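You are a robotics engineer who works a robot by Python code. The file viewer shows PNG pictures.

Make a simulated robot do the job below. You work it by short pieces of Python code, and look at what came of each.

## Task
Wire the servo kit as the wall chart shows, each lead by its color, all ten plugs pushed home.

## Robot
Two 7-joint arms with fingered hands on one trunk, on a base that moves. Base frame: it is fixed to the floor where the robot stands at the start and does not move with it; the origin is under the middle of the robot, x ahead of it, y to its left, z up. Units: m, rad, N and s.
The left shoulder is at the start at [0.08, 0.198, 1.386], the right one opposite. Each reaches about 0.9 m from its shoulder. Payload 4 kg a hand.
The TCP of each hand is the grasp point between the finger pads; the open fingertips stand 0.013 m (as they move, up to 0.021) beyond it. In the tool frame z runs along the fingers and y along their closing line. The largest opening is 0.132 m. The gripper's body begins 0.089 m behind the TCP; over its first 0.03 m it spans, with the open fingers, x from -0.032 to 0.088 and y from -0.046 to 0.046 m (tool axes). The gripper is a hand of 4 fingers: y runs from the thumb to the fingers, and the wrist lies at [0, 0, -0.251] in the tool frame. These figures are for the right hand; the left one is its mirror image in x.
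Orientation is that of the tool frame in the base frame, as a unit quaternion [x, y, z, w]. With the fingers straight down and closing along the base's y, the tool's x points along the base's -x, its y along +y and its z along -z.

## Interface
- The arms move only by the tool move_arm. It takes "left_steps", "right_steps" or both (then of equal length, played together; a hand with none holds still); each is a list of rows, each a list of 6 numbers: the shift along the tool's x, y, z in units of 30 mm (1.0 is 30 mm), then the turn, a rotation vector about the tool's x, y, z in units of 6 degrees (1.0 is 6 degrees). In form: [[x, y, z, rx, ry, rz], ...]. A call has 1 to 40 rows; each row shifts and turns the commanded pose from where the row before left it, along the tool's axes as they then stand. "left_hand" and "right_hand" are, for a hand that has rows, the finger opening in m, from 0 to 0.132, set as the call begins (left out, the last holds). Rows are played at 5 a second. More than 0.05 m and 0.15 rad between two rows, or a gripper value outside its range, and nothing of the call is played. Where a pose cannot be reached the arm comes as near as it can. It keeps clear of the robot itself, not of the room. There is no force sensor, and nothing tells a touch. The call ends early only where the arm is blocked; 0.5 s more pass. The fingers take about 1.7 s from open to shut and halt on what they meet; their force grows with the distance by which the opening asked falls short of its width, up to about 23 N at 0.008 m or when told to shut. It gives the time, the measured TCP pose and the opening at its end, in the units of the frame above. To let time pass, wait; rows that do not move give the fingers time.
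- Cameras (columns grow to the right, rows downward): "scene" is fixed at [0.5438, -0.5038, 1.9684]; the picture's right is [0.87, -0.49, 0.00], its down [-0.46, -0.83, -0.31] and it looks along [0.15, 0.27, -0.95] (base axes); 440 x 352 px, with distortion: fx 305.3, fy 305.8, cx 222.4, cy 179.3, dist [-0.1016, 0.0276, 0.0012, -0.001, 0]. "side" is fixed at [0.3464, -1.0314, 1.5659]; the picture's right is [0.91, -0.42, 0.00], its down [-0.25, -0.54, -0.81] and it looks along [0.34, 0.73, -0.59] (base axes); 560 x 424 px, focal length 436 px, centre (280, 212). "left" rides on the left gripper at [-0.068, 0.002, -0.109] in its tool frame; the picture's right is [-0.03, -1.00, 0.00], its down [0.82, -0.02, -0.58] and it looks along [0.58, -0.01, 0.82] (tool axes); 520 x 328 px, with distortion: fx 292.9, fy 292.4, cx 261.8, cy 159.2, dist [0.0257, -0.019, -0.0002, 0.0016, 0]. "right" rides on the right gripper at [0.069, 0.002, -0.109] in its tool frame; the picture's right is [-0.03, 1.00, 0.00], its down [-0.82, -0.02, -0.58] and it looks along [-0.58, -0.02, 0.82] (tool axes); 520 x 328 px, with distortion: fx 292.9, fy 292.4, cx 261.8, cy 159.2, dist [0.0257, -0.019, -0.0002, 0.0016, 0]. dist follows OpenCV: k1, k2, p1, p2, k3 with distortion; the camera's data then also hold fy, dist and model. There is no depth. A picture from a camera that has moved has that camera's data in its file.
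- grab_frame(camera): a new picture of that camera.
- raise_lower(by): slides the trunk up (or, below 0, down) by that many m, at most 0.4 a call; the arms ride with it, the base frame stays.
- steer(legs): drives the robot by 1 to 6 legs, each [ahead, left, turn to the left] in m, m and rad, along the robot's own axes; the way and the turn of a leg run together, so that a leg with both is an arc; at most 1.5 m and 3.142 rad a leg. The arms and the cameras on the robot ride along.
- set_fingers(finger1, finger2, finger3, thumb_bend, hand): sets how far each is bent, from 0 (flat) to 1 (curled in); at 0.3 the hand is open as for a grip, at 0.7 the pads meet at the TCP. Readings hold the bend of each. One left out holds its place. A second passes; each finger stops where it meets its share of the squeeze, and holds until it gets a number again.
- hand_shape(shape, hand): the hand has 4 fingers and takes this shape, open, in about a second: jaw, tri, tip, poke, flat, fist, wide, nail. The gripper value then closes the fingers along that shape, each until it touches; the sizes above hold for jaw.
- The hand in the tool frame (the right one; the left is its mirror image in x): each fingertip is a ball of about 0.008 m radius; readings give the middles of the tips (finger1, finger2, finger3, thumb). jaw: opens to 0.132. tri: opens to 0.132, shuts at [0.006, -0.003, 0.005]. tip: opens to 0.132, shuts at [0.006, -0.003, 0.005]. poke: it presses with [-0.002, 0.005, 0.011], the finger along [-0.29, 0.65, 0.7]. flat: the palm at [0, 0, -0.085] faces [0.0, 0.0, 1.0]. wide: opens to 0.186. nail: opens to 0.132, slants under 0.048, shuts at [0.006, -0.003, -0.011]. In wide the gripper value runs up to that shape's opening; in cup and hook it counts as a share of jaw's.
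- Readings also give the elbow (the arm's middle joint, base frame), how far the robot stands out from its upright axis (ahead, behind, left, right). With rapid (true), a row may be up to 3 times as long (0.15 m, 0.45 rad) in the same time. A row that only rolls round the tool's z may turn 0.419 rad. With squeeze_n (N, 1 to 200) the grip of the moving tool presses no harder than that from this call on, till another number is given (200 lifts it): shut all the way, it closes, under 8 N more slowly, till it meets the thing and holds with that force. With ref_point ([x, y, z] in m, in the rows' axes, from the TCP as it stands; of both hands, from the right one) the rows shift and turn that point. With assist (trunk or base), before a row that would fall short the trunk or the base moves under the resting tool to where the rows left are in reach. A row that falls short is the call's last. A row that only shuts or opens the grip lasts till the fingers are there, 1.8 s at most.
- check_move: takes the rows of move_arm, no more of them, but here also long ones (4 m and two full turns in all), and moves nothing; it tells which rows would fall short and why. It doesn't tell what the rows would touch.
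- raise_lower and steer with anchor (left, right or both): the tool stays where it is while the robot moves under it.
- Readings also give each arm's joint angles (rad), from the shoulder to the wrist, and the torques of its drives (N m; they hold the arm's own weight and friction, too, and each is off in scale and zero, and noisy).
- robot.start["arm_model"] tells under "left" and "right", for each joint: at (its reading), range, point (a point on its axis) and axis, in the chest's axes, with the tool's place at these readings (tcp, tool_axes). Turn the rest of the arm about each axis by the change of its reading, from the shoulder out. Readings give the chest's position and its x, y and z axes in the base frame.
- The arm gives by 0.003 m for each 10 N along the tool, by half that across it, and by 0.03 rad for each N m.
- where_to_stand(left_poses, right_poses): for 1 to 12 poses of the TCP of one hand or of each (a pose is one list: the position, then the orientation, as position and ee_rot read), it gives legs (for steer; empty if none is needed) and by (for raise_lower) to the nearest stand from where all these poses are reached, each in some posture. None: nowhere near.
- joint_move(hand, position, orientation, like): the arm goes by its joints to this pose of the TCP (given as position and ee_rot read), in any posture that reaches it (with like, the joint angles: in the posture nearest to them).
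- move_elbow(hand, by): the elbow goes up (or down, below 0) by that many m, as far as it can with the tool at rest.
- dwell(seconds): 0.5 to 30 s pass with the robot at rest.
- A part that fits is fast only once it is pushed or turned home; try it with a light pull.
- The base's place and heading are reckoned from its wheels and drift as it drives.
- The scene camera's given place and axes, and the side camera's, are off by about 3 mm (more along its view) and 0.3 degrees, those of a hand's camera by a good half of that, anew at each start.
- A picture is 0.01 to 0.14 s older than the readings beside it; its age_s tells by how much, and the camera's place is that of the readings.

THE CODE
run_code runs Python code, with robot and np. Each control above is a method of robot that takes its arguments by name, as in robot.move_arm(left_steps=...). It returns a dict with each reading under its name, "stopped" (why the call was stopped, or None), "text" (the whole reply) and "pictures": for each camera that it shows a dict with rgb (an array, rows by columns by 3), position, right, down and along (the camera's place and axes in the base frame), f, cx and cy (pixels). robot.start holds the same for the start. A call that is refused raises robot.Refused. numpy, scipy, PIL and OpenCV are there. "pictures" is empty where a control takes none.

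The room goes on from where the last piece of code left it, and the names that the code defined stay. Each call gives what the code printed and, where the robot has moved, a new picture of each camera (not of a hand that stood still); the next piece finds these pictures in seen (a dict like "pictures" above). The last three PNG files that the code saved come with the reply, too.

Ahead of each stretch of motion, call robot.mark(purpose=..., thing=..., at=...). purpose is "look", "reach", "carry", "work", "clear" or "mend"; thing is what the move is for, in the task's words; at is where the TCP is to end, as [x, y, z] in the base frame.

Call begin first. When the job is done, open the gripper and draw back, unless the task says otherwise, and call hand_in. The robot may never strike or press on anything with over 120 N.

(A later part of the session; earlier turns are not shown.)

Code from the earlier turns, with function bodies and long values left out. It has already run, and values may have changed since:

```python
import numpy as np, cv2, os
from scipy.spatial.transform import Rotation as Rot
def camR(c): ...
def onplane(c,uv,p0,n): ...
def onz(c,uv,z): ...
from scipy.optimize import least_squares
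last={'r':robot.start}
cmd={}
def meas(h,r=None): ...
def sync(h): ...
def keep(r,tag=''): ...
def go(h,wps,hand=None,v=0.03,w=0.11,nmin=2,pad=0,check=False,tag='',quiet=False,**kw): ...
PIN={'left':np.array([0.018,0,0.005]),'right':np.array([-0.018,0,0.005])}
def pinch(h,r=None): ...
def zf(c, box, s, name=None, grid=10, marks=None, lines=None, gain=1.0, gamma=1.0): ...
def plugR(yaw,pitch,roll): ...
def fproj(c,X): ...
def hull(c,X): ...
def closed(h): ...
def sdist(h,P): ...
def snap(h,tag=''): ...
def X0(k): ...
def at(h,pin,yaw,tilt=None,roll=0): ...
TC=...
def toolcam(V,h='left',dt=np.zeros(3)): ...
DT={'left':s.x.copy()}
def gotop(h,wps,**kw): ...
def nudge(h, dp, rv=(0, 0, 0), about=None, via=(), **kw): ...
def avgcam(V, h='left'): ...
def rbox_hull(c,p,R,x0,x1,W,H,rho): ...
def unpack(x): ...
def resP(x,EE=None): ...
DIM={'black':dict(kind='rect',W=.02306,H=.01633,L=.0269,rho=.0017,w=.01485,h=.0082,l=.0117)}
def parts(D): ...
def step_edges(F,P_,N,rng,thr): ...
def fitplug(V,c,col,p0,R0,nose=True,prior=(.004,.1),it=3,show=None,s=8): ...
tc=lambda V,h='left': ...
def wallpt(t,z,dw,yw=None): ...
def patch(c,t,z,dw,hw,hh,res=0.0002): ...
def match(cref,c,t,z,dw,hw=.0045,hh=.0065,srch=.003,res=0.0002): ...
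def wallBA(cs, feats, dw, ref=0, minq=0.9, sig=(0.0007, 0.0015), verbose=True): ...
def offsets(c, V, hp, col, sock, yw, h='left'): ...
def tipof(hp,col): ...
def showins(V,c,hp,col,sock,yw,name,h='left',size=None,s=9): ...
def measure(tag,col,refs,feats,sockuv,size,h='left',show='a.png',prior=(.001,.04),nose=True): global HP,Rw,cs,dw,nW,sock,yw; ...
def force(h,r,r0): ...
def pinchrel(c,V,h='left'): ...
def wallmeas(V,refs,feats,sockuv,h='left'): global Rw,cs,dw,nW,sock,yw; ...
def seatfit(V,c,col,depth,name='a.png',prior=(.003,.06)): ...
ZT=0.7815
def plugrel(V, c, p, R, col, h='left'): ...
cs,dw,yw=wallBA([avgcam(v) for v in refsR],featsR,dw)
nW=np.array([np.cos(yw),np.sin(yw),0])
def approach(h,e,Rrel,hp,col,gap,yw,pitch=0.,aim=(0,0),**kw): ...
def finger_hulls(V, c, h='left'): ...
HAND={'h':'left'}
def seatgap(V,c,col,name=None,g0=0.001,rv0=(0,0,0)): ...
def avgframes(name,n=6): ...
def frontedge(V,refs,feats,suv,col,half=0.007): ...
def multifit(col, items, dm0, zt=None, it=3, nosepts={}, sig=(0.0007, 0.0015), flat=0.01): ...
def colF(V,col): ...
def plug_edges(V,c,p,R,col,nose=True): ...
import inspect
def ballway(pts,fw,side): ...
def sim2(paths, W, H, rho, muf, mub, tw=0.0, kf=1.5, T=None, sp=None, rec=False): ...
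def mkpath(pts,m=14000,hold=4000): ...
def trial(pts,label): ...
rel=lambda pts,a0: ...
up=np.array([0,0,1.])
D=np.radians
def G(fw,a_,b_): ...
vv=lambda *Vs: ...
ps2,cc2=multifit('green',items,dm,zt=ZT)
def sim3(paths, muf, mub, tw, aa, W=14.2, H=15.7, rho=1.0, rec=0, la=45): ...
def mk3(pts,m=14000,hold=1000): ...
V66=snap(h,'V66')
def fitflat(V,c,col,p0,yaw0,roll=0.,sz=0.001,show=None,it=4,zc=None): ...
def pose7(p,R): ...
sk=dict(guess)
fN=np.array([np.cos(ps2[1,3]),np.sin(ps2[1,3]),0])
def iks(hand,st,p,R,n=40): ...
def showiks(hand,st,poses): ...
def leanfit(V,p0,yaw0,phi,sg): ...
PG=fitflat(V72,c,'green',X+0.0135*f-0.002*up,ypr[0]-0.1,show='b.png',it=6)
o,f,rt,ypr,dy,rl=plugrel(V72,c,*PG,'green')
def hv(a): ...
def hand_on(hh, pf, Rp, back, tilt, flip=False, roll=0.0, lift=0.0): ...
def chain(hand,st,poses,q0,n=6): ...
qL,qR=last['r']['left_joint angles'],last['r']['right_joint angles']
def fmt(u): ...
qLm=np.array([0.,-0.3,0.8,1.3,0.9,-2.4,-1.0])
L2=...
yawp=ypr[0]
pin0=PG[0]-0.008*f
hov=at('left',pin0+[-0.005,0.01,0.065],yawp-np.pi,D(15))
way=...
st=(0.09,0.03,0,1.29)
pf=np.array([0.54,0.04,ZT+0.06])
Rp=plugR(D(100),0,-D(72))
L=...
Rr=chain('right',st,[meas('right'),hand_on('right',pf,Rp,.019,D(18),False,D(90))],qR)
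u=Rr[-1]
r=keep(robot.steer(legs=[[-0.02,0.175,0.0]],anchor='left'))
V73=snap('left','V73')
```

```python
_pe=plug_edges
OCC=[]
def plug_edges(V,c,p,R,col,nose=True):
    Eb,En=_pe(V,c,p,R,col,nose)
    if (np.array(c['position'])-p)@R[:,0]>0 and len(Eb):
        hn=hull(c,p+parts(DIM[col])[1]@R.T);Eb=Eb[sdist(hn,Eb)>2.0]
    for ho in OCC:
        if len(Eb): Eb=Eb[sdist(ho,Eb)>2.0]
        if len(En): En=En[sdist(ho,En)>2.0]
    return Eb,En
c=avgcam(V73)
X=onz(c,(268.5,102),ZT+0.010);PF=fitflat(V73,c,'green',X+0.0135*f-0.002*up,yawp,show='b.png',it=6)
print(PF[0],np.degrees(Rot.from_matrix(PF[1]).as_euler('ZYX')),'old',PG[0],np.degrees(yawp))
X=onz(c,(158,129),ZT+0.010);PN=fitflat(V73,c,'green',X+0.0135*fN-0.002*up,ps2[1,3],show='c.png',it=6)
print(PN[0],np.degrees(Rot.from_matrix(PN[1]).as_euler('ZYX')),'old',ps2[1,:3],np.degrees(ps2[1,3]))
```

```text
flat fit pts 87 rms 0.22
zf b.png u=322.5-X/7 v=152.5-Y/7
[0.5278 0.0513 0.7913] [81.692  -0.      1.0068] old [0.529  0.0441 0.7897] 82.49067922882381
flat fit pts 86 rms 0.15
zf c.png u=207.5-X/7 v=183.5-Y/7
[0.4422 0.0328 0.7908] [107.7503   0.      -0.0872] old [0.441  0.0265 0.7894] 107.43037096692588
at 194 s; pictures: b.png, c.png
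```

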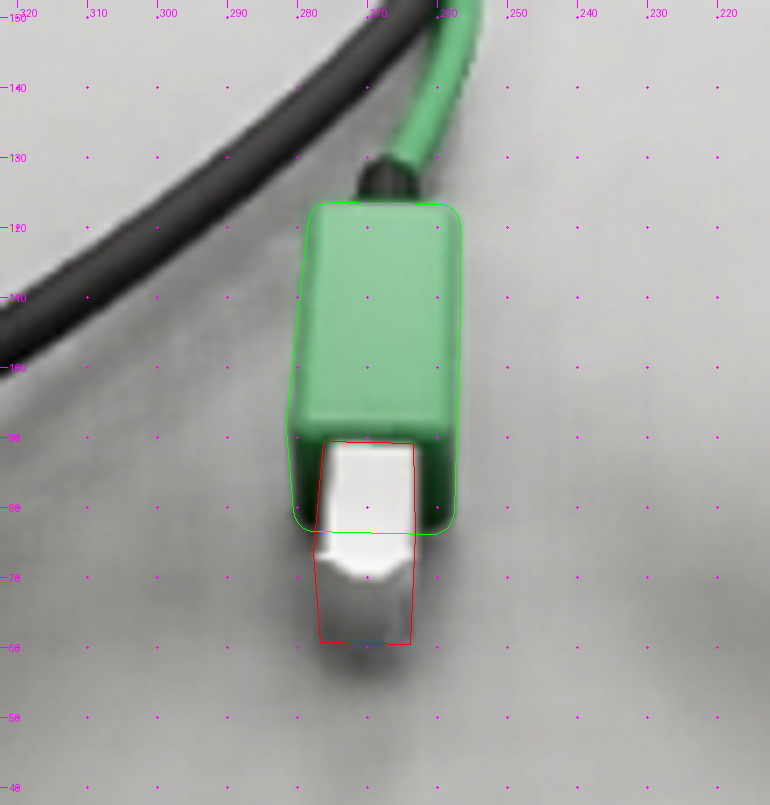

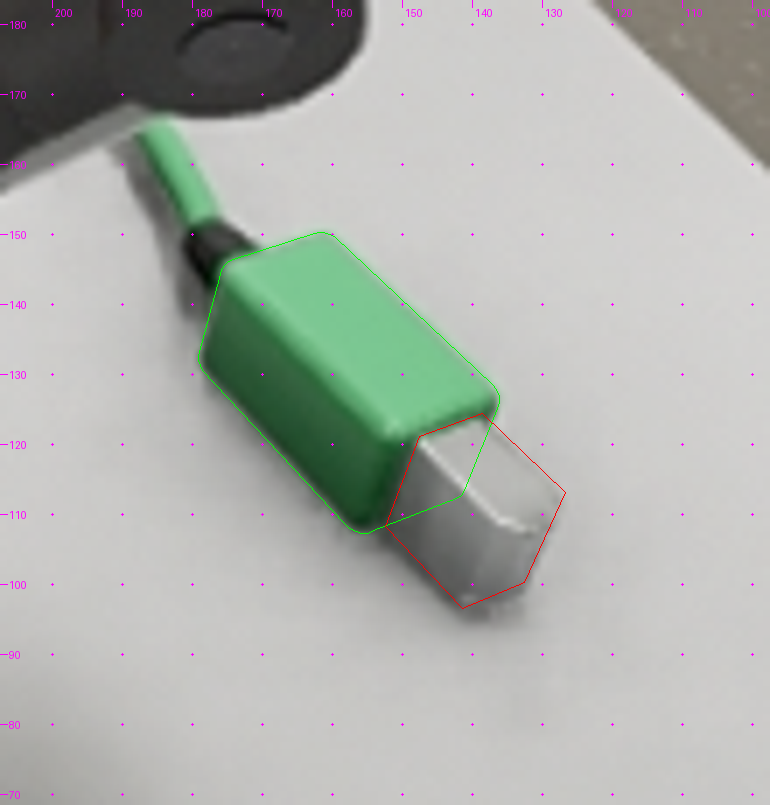

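```python
def relplug(V,c,p,R,h):
    # hand pose (through the camera) in the plug's own axes
    Rt=camR(c).T@camR(tc(V,h));pt=c['position']-Rt@tc(V,h)['position'];o=R.T@(pt+Rt@PIN[h]-p)
    print('pinch in plug axes (fwd,left,up) mm',np.round(1e3*o,1));return pt,Rt
def servo(h,V,c,goals,**kw):
    # goals given in the frame of camera pose c; played relative to where that camera puts the hand
    Rt=camR(c).T@camR(tc(V,h));pt=c['position']-Rt@tc(V,h)['position'];pc,Rc=cmd[h];dR=Rc@Rt.T
    return go(h,[(pc+(p_-pt),dR@R_) for p_,R_ in goals],**kw)
h='left';HAND['h']=h
g=hand_on(h,*PF,.008,D(15),True)
robot.mark(purpose='reach',thing='green plug',at=list(np.round(g[0],3)))
servo(h,V73,c,[(g[0]+0.022*up,g[1]),(g[0]+0.0035*up,g[1])],v=0.012)
V74=snap(h,'V74');c=avgcam(V74)
PF=fitflat(V74,c,'green',PF[0],D(81.7),show='b.png',it=6);pt,Rt=relplug(V74,c,*PF,h);print(pinch(h),PF[0],np.round(np.degrees(Rot.from_matrix(Rt@hand_on(h,*PF,.008,D(15),True)[1].T).as_rotvec()),1))
```

```text
left t 195.7 stop None p [0.5301 0.0595 0.795 ] err mm [ 0.6 -1.5  0.4] rot err [-0.0025 -0.0008  0.0033] open 0.1893 q [-0.276, -0.271, 0.864, 1.122, 2.698, 2.086, -0.539] chest z 1.3112
flat fit pts 100 rms 0.23
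zf b.png u=312.5-X/7 v=220.5-Y/7
pinch in plug axes (fwd,left,up) mm [-10.7  -0.1   3.9]
[0.5275 0.041  0.7949] [0.5289 0.0524 0.7918] [ 0.   1.  -0.6]
at 196 s; pictures: scene, left, side, b.png
```

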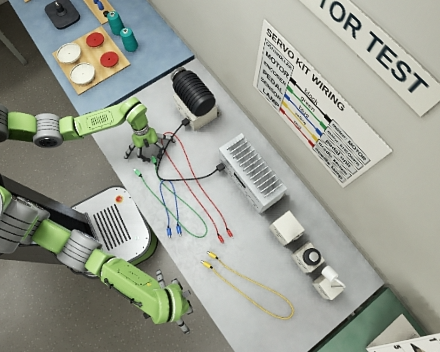

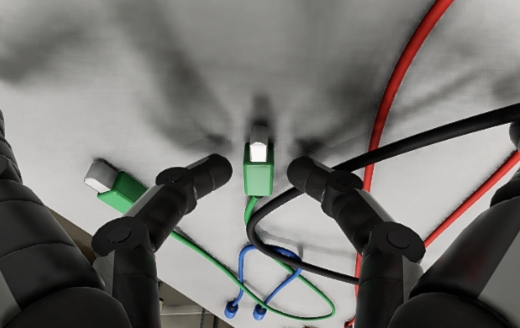

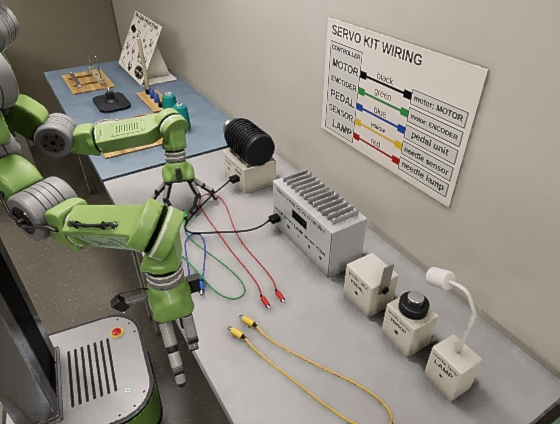

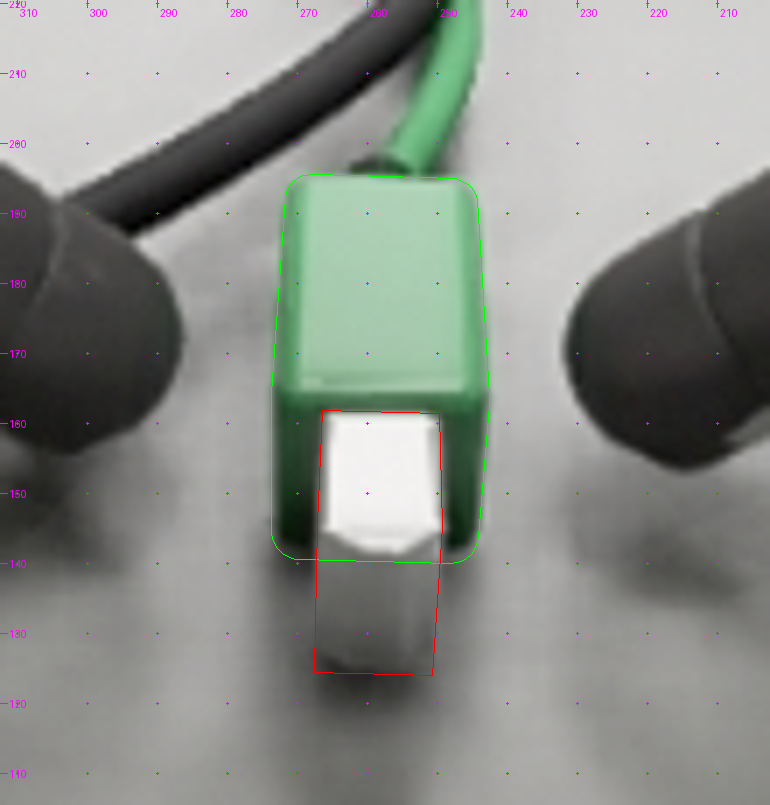

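```python
fP=PF[1][:,0];lP=PF[1][:,1]
nudge(h,0.0015*fP-0.0036*up,rv=(0,-D(1.0),D(0.6)),v=0.004)
r=keep(robot.set_fingers(finger2=0.69,finger3=0.69,hand=h));print(r['left_fingertips'][1:3])
V75=snap(h,'V75');t=tc(V75)
Rg=hand_on(h,*PF,.008,D(15),True)[1];HL=fitplug(V75,t,'green',PIN[h]+Rg.T@(0.008*fP-0.001*up),Rg.T@PF[1],nose=False,prior=(.002,.03),show='a.png')
print('pinch in plug',np.round(1e3*HL[1].T@(PIN[h]-HL[0]),1))
robot.mark(purpose='carry',thing='green plug',at=[0.495,0.06,0.81])
nudge(h,0.034*lP+0.02*up,rv=(0,0,D(10)),via=[0.004*lP+0.005*up,0.026*lP+0.011*up],v=0.01)
V76=snap(h,'V76');HL=fitplug(V76,tc(V76),'green',*HL,nose=False,prior=(.001,.15),it=5,show='b.png');print('pinch in plug',np.round(1e3*HL[1].T@(PIN[h]-HL[0]),1),last['r']['left_fingertips'][1:3])
```

```text
left t 196.3 stop None p [0.5295 0.0623 0.7914] err mm [ 0.  -0.2  0.3] rot err [ 0.0009  0.0015 -0.0009] open 0.1893 q [-0.276, -0.284, 0.855, 1.14, 2.707, 2.056, -0.52] chest z 1.3112
[[0.0177, 0.0142, 0.0075], [0.0177, -0.0116, 0.0065]]
plug fit: pts 44 0 rms px 0.14 change mm [-1.72  0.59 -1.1 ] deg [-0.4 -0.   0.2]
zf a.png u=311.5-X/8 v=237.5-Y/8
pinch in plug [-9.9 -0.6  0.4]
left t 199.4 stop None p [0.4933 0.065  0.8111] err mm [ 0.8 -2.2  0. ] rot err [ 0.     -0.0026  0.0007] open 0.1894 q [-0.3, -0.473, 0.915, 1.344, 2.677, 2.087, -0.33] chest z 1.3109
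plug fit: pts 56 0 rms px 0.12 change mm [ 1.88 -0.34  0.08] deg [-0.4 -4.4 -0.3]
zf b.png u=311.5-X/8 v=239.5-Y/8
pinch in plug [-8.1 -0.3  0.6] [[0.0177, 0.0142, 0.0075], [0.0177, -0.0116, 0.0065]]
at 200 s; pictures: scene, left, side, a.png, b.png
```

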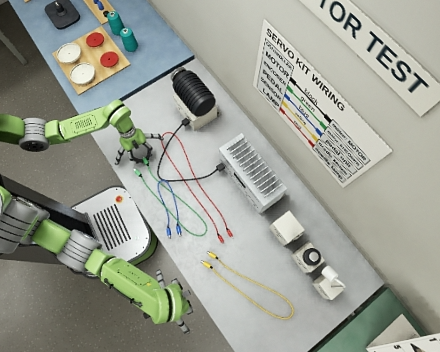

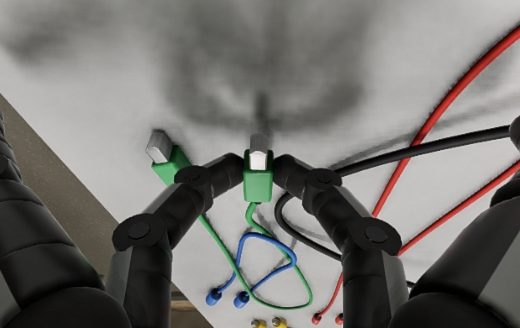

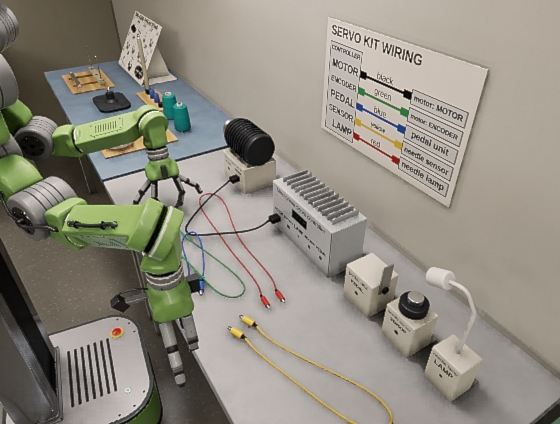

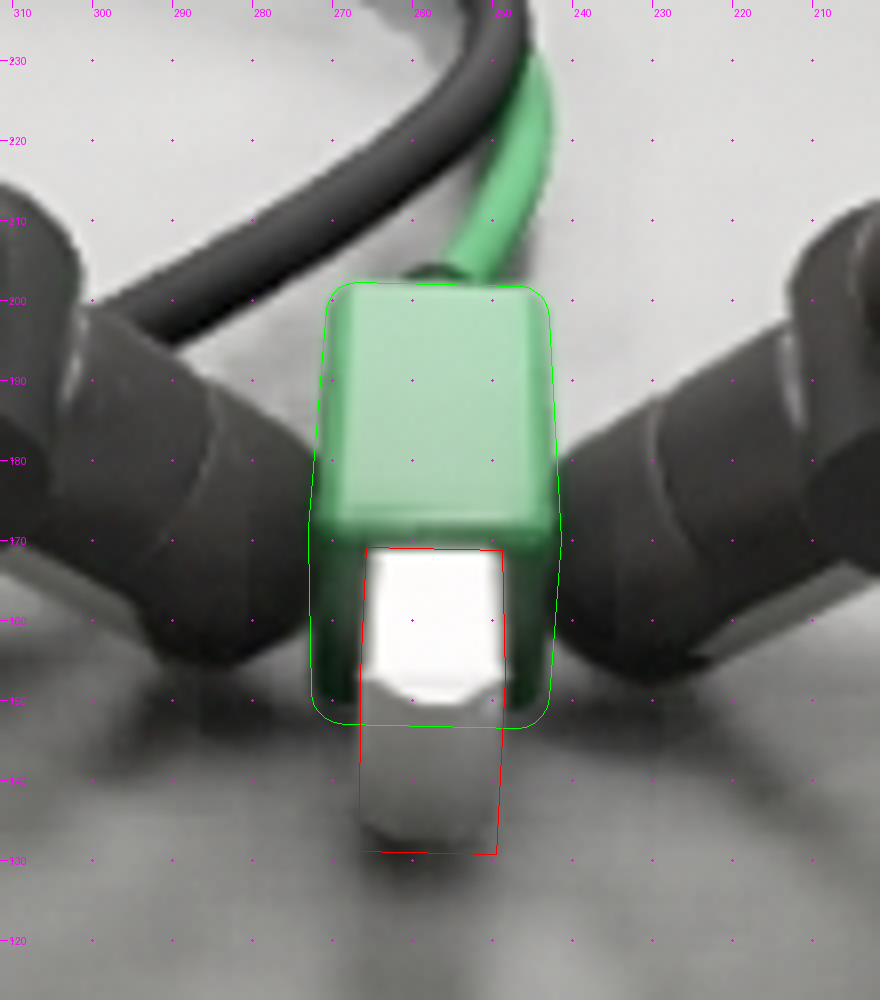

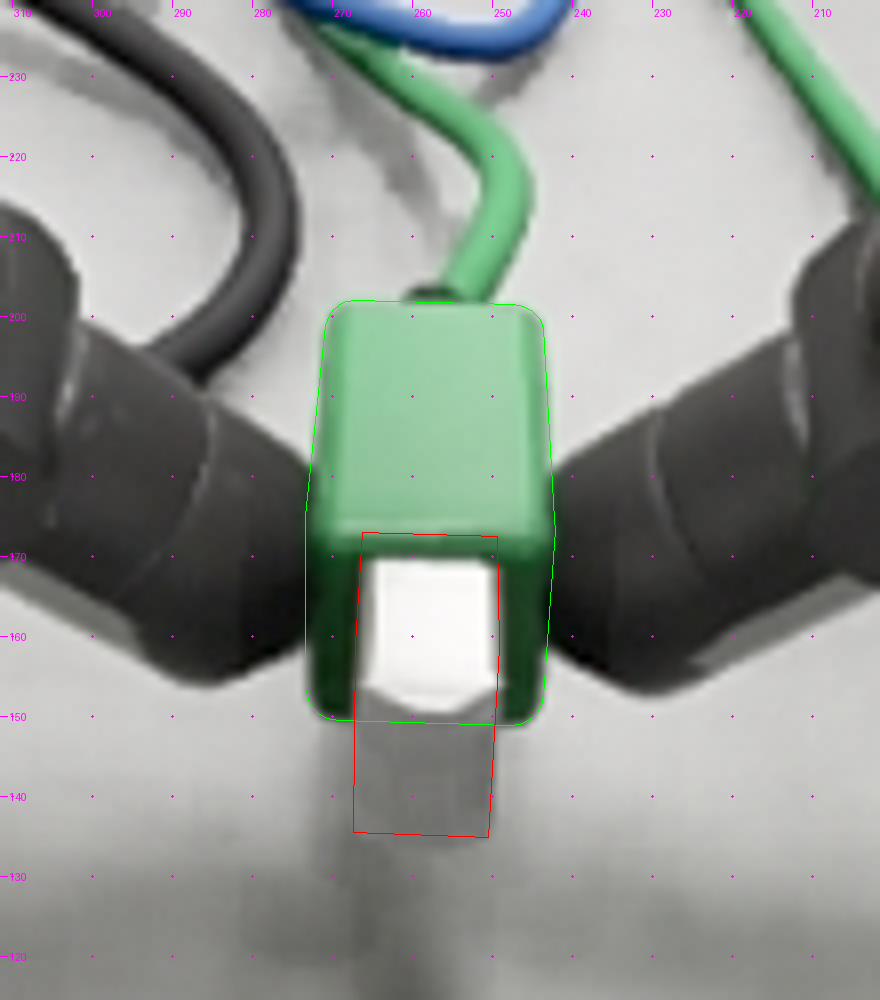

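```python
HL=fitplug(V75,tc(V75),'green',*HL,nose=False,prior=(.002,.02))
pf=np.array([0.54,0.055,ZT+0.062]);Rp=plugR(D(100),0,-D(72))
def hold(pf,Rp,hp): R=Rp@hp[1].T;return (np.array(pf)-R@hp[0],R)
way=[hold([0.50,0.056,ZT+0.05],plugR(D(96),0,-D(12)),HL),hold([0.525,0.056,ZT+0.06],plugR(D(99),0,-D(40)),HL),hold(pf,Rp,HL)]
gotop('left',way,check=True)
Rt_=hand_on('right',pf,Rp,.020,D(18),False,D(90))
pre=(Rt_[0]-0.05*Rt_[1][:,2],Rt_[1])
wayR=[at('right',[0.48,-0.30,0.93],D(35),D(8),D(4)),at('right',[0.54,-0.07,0.92],D(88),D(16),D(15)),pre]
gotop('right',wayR,check=True)
```

```text
plug fit: pts 43 0 rms px 0.11 change mm [-1.1   0.27 -1.35] deg [0.1 0.2 0.1]
14 rows every row is in reach
left fingertips at the last pose, as now bent (base frame): [[0.497, 0.08, 0.748], [0.539, 0.046, 0.83], [0.547, 0.048, 0.855], [0.561, 0.092, 0.942]]
21 rows every row is in reach
right fingertips at the last pose, as now bent (base frame): [[0.473, -0.033, 0.926], [0.537, 0.019, 0.896], [0.584, 0.028, 0.88], [0.664, 0.001, 0.864]]
at 200 s; pictures: scene, side
```

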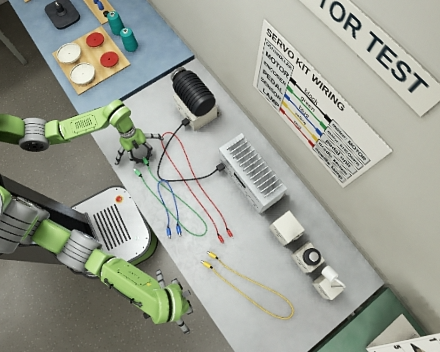

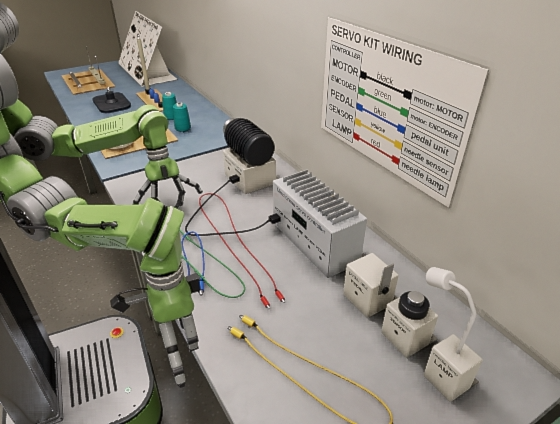

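```python
robot.mark(purpose='carry',thing='green plug',at=list(np.round(way[-1][0],3)))
keep(robot.set_fingers(finger1=0.6,hand='left'))
gotop('left',way,w=0.1);print(last['r']['left_fingertips'])
V77=snap('left','V77');zf(V77,(0,0,520,328),2,'a.png',grid=50)
```

```text
left t 204.2 stop None p [0.5397 0.0655 0.8437] err mm [ 0.8 -1.1  0. ] rot err [-0.0009 -0.0037  0.0021] open 0.1398 q [-0.742, -0.6, 0.262, 1.758, 1.735, 0.66, 1.311] chest z 1.3109
[[-0.0189, 0.0522, 0.0101], [0.0184, 0.012, 0.0056], [0.0183, -0.0138, 0.0052], [-0.0183, -0.1009, -0.015]]
zf a.png u=519.5-X/2 v=327.5-Y/2
at 204 s; pictures: scene, left, side, a.png
```

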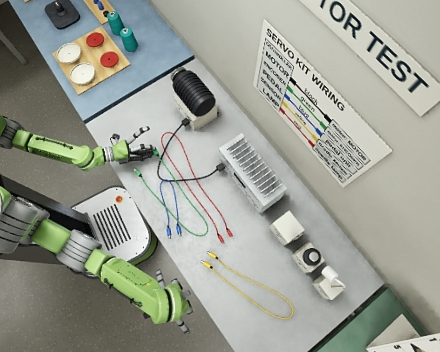

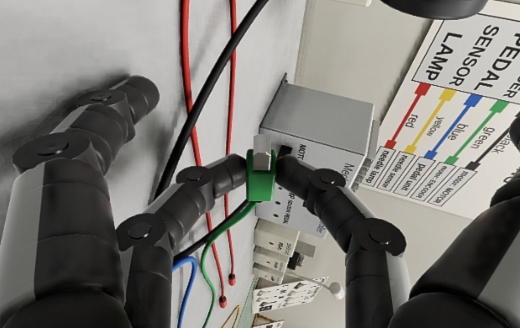

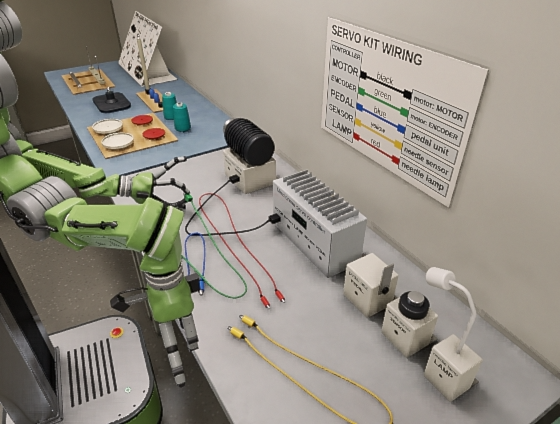

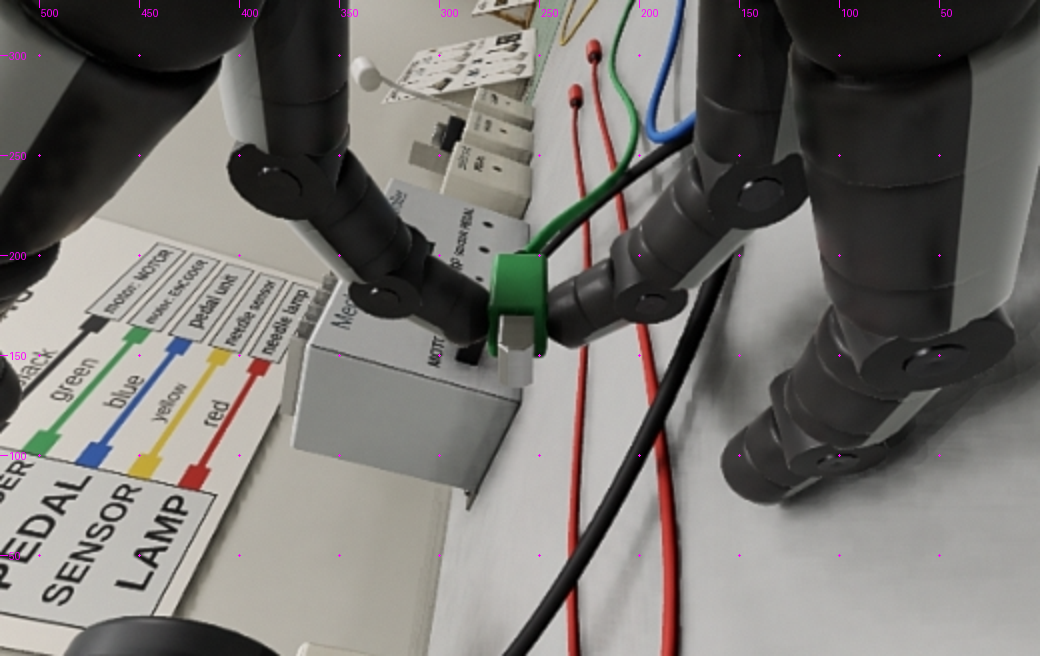

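```python
r=keep(robot.set_fingers(finger1=0.6,hand='left'));print(r['left_fingertips'])
V78=snap('left','V78');t=tc(V78)
best=None
for dp_ in (0,-6,-12,-18):
    R_=HL[1]@plugR(0,D(dp_),0);p_=PIN['left']+R_@[0.009,0,-0.0005]
    a_=fitplug(V78,t,'green',p_,R_,nose=False,prior=(.001,.05),it=4)
    print(dp_,np.round(1e3*a_[1].T@(PIN['left']-a_[0]),1),np.round(np.degrees(Rot.from_matrix(HL[1].T@a_[1]).as_rotvec()),1))
zf(V78,(225,120,300,215),9,'a.png',gamma=.6)
```

```text
[[-0.0181, 0.0322, 0.0093], [0.0187, 0.0134, 0.0067], [0.0176, -0.0126, 0.0053], [-0.0183, -0.1009, -0.015]]
plug fit: pts 55 0 rms px 0.38 change mm [ 3.68 -0.26  6.17] deg [ 4.   1.7 -0.8]
0 [-3.7  0.5  5. ] [ 4.   1.7 -0.8]
plug fit: pts 56 0 rms px 0.39 change mm [ 3.18 -0.28  6.58] deg [ 3.9  7.2 -1.1]
-6 [-3.9  0.5  4.6] [ 4.   1.2 -0.9]
plug fit: pts 55 0 rms px 0.40 change mm [ 3.06 -0.28  8.07] deg [ 3.8 14.1 -1.3]
-12 [-3.6  0.5  5.1] [ 3.9  2.1 -0.9]
plug fit: pts 56 0 rms px 0.37 change mm [ 3.   -0.29  9.82] deg [ 3.8 21.  -1.4]
-18 [-3.   0.5  5.8] [ 3.9  3.  -0.8]
zf a.png u=299.5-X/9 v=214.5-Y/9
at 205 s; pictures: scene, left, side, a.png
```

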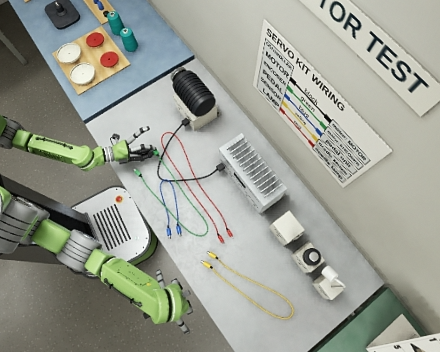

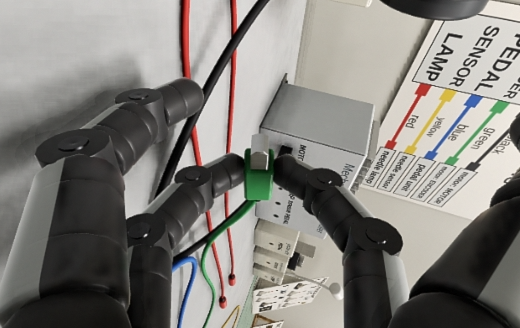

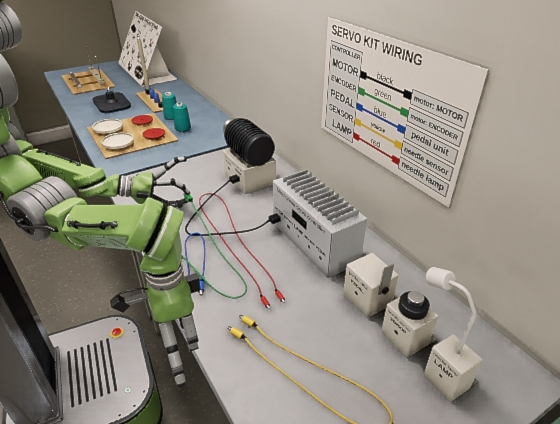

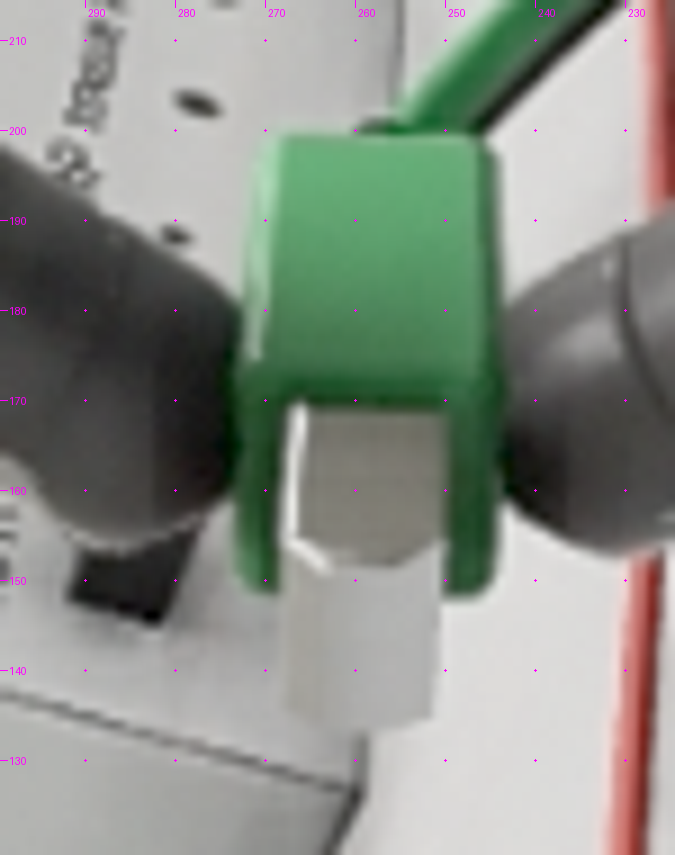

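```python
R_=HL[1]@plugR(0,D(-5),0);HL=(PIN['left']+R_@[0.009,0,-0.0005],R_)
pL,RL_=meas('left');PH=(pL+RL_@HL[0],RL_@HL[1]);print(PH[0],np.degrees(Rot.from_matrix(PH[1]).as_euler('ZYX')))
Rt_=hand_on('right',*PH,.020,D(18),False,D(90));pre=(Rt_[0]-0.04*Rt_[1][:,2],Rt_[1])
wayR=[at('right',[0.48,-0.30,0.93],D(35),D(8),D(4)),at('right',[0.55,-0.07,0.915],D(90),D(16),D(15)),pre]
robot.mark(purpose='reach',thing='green plug',at=list(np.round(Rt_[0],3)))
gotop('right',wayR,v=0.04,w=0.13)
W1=snap('right','W1');zf(W1,(0,0,520,328),2,'a.png',grid=50)
p_,R_=meas('right');print('cam in tool',R_.T@(np.array(W1['position'])-p_),camR(W1)@R_,last['r']['right_fingertips'])
```

```text
[0.54   0.0559 0.844 ] [104.8491  -1.409  -71.9671]
right t 209.4 stop None p [0.5636 0.0097 0.8781] err mm [-0.6  0.8 -0.2] rot err [0.0016 0.003  0.0029] open 0.1887 q [-0.229, 0.134, 1.059, 0.457, 2.47, 2.557, -0.93] chest z 1.3101
zf a.png u=519.5-X/2 v=327.5-Y/2
cam in tool [ 0.0679  0.0012 -0.1107] [[-0.0278  0.9996  0.0007]
 [-0.8151 -0.0223 -0.579 ]
 [-0.5787 -0.0167  0.8154]] [[0.0179, 0.103, -0.0141], [-0.0184, 0.0256, 0.0055], [-0.0183, -0.0253, 0.0056], [0.0184, -0.1013, -0.0147]]
at 209 s; pictures: scene, right, side, a.png
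```

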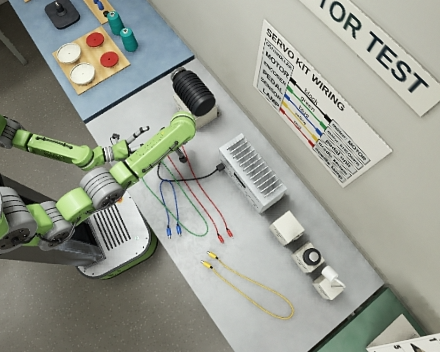

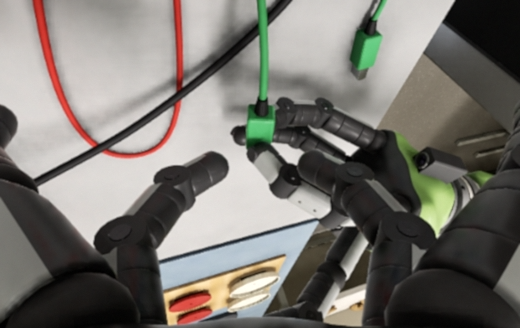

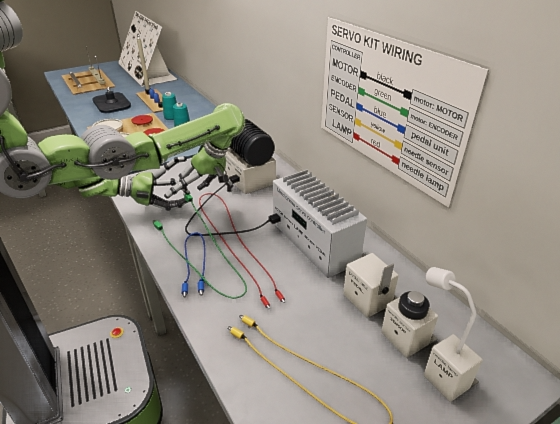

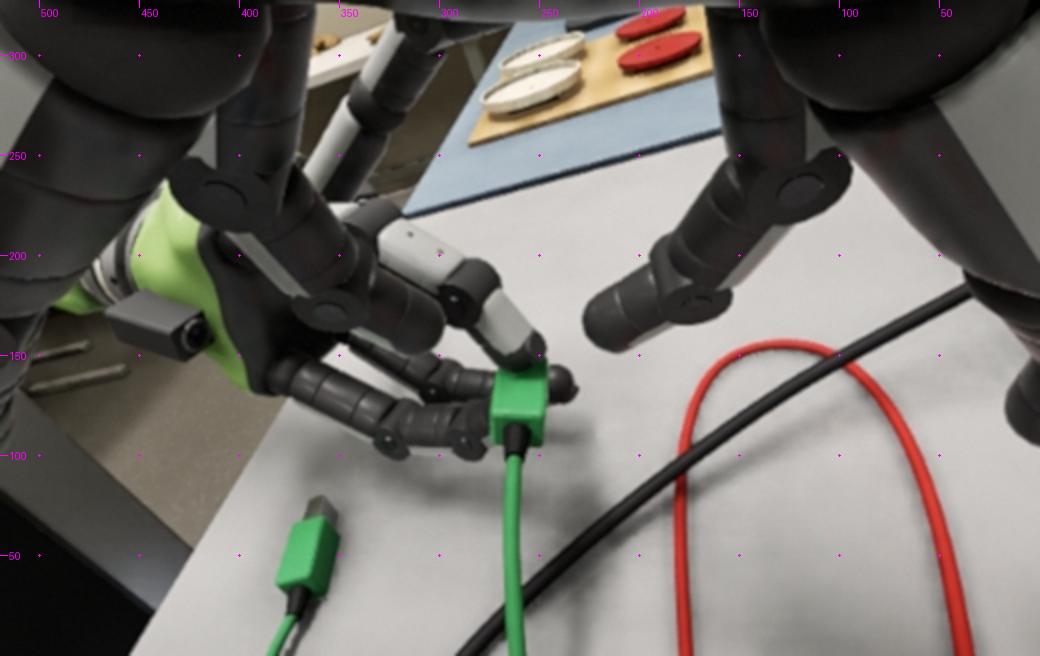

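```python
zf(W1,(90,140,250,260),6,'a.png',gamma=.5)
zf(W1,(280,140,440,260),6,'b.png',gamma=.5)
zf(V66,(80,140,240,260),6,'c.png',gamma=.5)
print(robot.start['pictures'].keys())
s0=robot.start;p_=np.array(s0['right_position']);R_=Rot.from_quat(s0['right_ee_rot']).as_matrix();c0=s0['pictures']['right'];print(R_.T@(np.array(c0['position'])-p_),camR(c0)@R_)
```

```text
zf a.png u=249.5-X/6 v=259.5-Y/6
zf b.png u=439.5-X/6 v=259.5-Y/6
zf c.png u=239.5-X/6 v=259.5-Y/6
dict_keys(['scene', 'right', 'left', 'side'])
[ 0.0704  0.0012 -0.1096] [[-0.025   0.9997  0.0008]
 [-0.8157 -0.0199 -0.5781]
 [-0.5779 -0.0151  0.816 ]]
at 209 s; pictures: a.png, b.png, c.png
```

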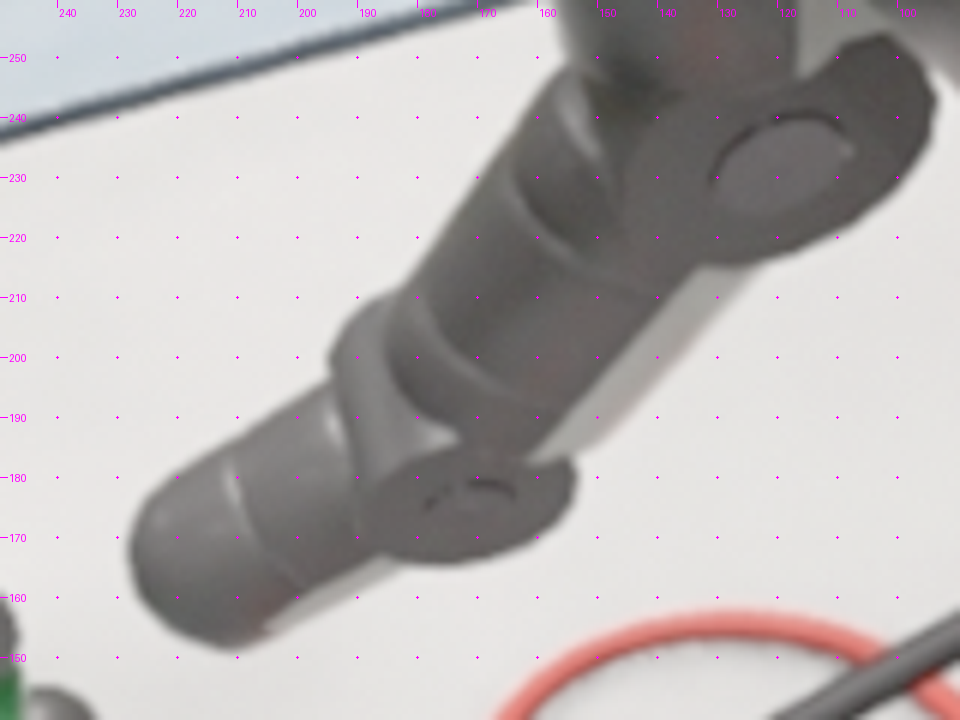

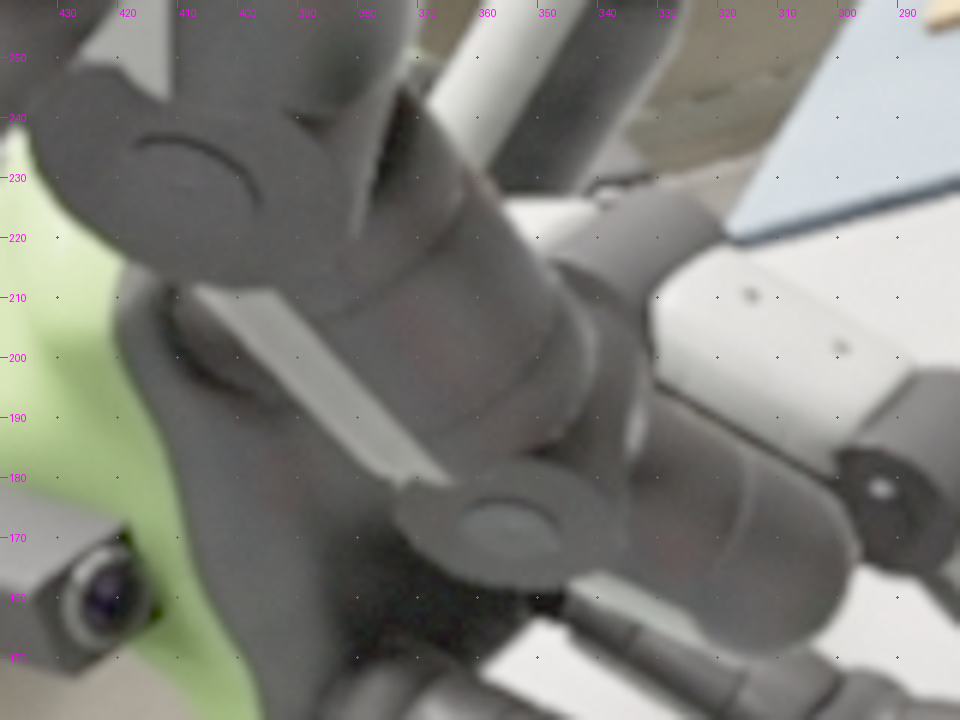

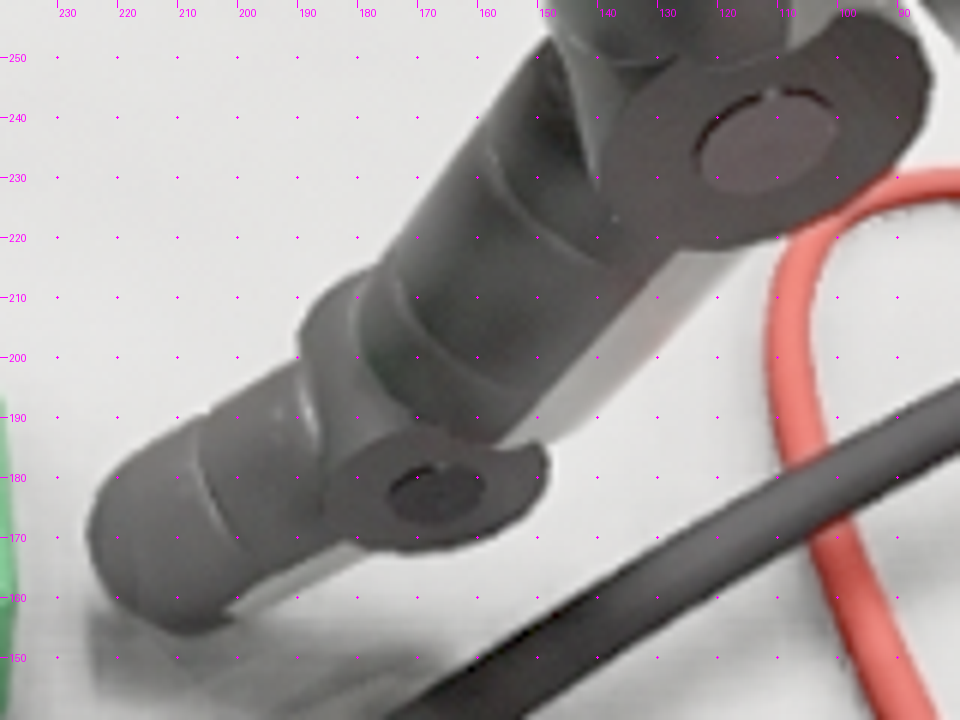

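```python
t=tc(V66);X3=[onplane(t,uv,[xx,0,0],[1,0,0]) for uv,xx in [((208.7,170.2),.018),((166.7,177.2),.009),((112,236.3),.006)]];print(np.round(1e3*np.array(X3),1))
Mr=Rot.from_matrix(0.5*(camR(W1)@meas('right',W1['r'])[1]+camR(c0)@R_)).as_matrix()
TC['right']=(np.array([0.0691,0.0015,-0.1096]),Mr)
obs=[(X3[i]*[-1,s_,1],uv) for s_,uvs in ((-1,[(211.8,167.7),(171.3,175),(119.5,232.3)]),(1,[(313.3,166.7),(354.7,171.5),(407,227.2)])) for i,uv in enumerate(uvs)]
def ff(x):
    cc=toolcam(W1,'right',x);return np.r_[np.concatenate([fproj(cc,X)[0]-uv for X,uv in obs])/.7,x/.002]
s=least_squares(ff,np.zeros(3),x_scale=1e-3);print(np.round(1e3*s.x,2),np.round(0.7*s.fun[:-3],1));DT['right']=s.x
# the plug as it lies in the socket's sense
DIM['gstand']=dict(DIM['green']);G0=DIM['gstand'];DIM['green']=dict(kind='rect',W=G0['H'],H=G0['W']+.0001,L=G0['L'],rho=G0['rho'],w=0.0115,h=0.0075,l=0.012)
HAND['h']='right';h='right';c=avgcam(W1,h)
PHr=(PH[0],PH[1]@plugR(0,0,D(90)))
B,Nn=parts(DIM['green']);zf(W1,(225,75,300,175),8,'a.png',gamma=.7,lines=[closed(hull(c,PHr[0]+B@PHr[1].T))])
```

```text
[[ 18.   24.    5.3]
 [  9.   38.2 -11.7]
 [  6.   45.9 -45.4]]
[-2.13  0.45  0.81] [ 1.5 -0.6  0.4 -0.1 -0.1  0.7 -1.1 -1.7 -1.  -0.3  0.3  1.1]
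zf a.png u=299.5-X/8 v=174.5-Y/8
at 209 s; pictures: a.png
```

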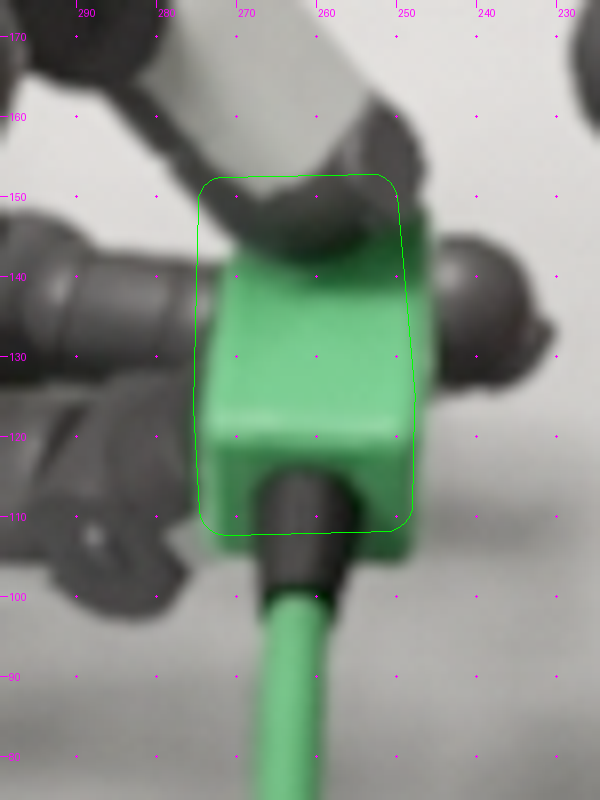

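```python
def polyhull(pts):
    from scipy.spatial import ConvexHull
    P_=np.array(pts,float);return P_[ConvexHull(P_).vertices]
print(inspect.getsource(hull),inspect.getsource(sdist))
OCC[:]=[polyhull([(283,163),(272,148),(266,142),(256,141),(247,150),(250,165),(265,180)])]
PHr=fitplug(W1,c,'green',PHr[0]-0.002*up,PHr[1]@plugR(-D(6),0,0),nose=False,prior=(.002,.08),it=5,show='a.png');OCC[:]=[]
print(PHr[0],np.degrees(Rot.from_matrix(PHr[1]).as_euler('ZYX')));_=relplug(W1,c,*PHr,h)
```

```text
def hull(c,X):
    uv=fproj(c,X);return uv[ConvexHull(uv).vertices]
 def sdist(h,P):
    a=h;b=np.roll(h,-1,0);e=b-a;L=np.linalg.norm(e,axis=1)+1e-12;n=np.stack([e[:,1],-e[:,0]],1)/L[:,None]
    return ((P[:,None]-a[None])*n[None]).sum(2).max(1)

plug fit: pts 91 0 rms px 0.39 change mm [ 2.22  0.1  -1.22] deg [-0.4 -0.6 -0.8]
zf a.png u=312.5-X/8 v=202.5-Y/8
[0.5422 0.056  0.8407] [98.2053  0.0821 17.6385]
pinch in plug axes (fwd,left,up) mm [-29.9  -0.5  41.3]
at 209 s; pictures: a.png
```

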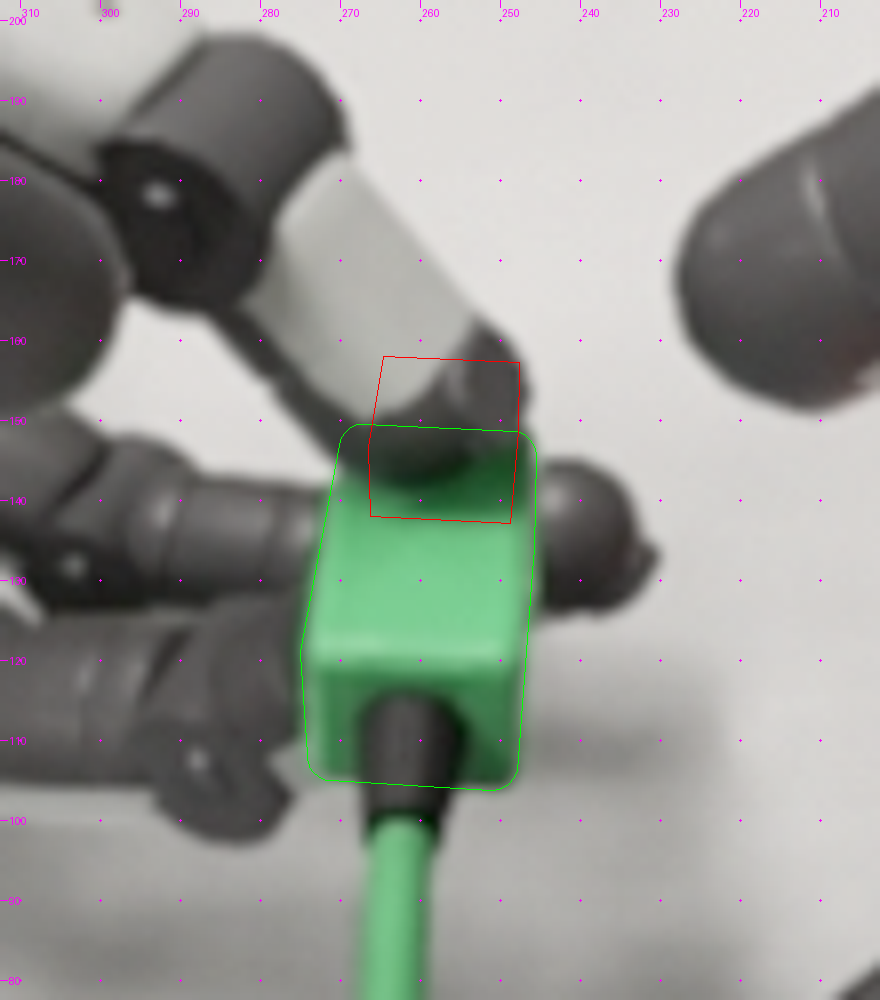

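```python
g=hand_on(h,*PHr,.0195,D(18),lift=0.002)
servo(h,W1,c,[(g[0]-0.02*g[1][:,2]-0.002*PHr[1][:,0],g[1]),g],v=0.008)
W2=snap(h,'W2');V79=snap('left','V79');c=avgcam(W2,h)
zf(W2,(190,110,340,240),6,'a.png',gamma=.7)
zf(V79,(170,90,350,270),5,'b.png',gamma=.6)
print(pinch('right'),pinch('left'))
```

```text
right t 211.2 stop None p [0.5503 0.017  0.8413] err mm [ 1.9  0.7 -0.1] rot err [-0.0004  0.0066 -0.0025] open 0.1887 q [-0.246, 0.044, 0.97, 0.627, 2.567, 2.433, -0.707] chest z 1.3101
zf a.png u=339.5-X/6 v=239.5-Y/6
zf b.png u=349.5-X/5 v=269.5-Y/5
[0.548  0.0355 0.842 ] [0.5421 0.0483 0.8439]
at 211 s; pictures: scene, right, side, a.png, b.png
```

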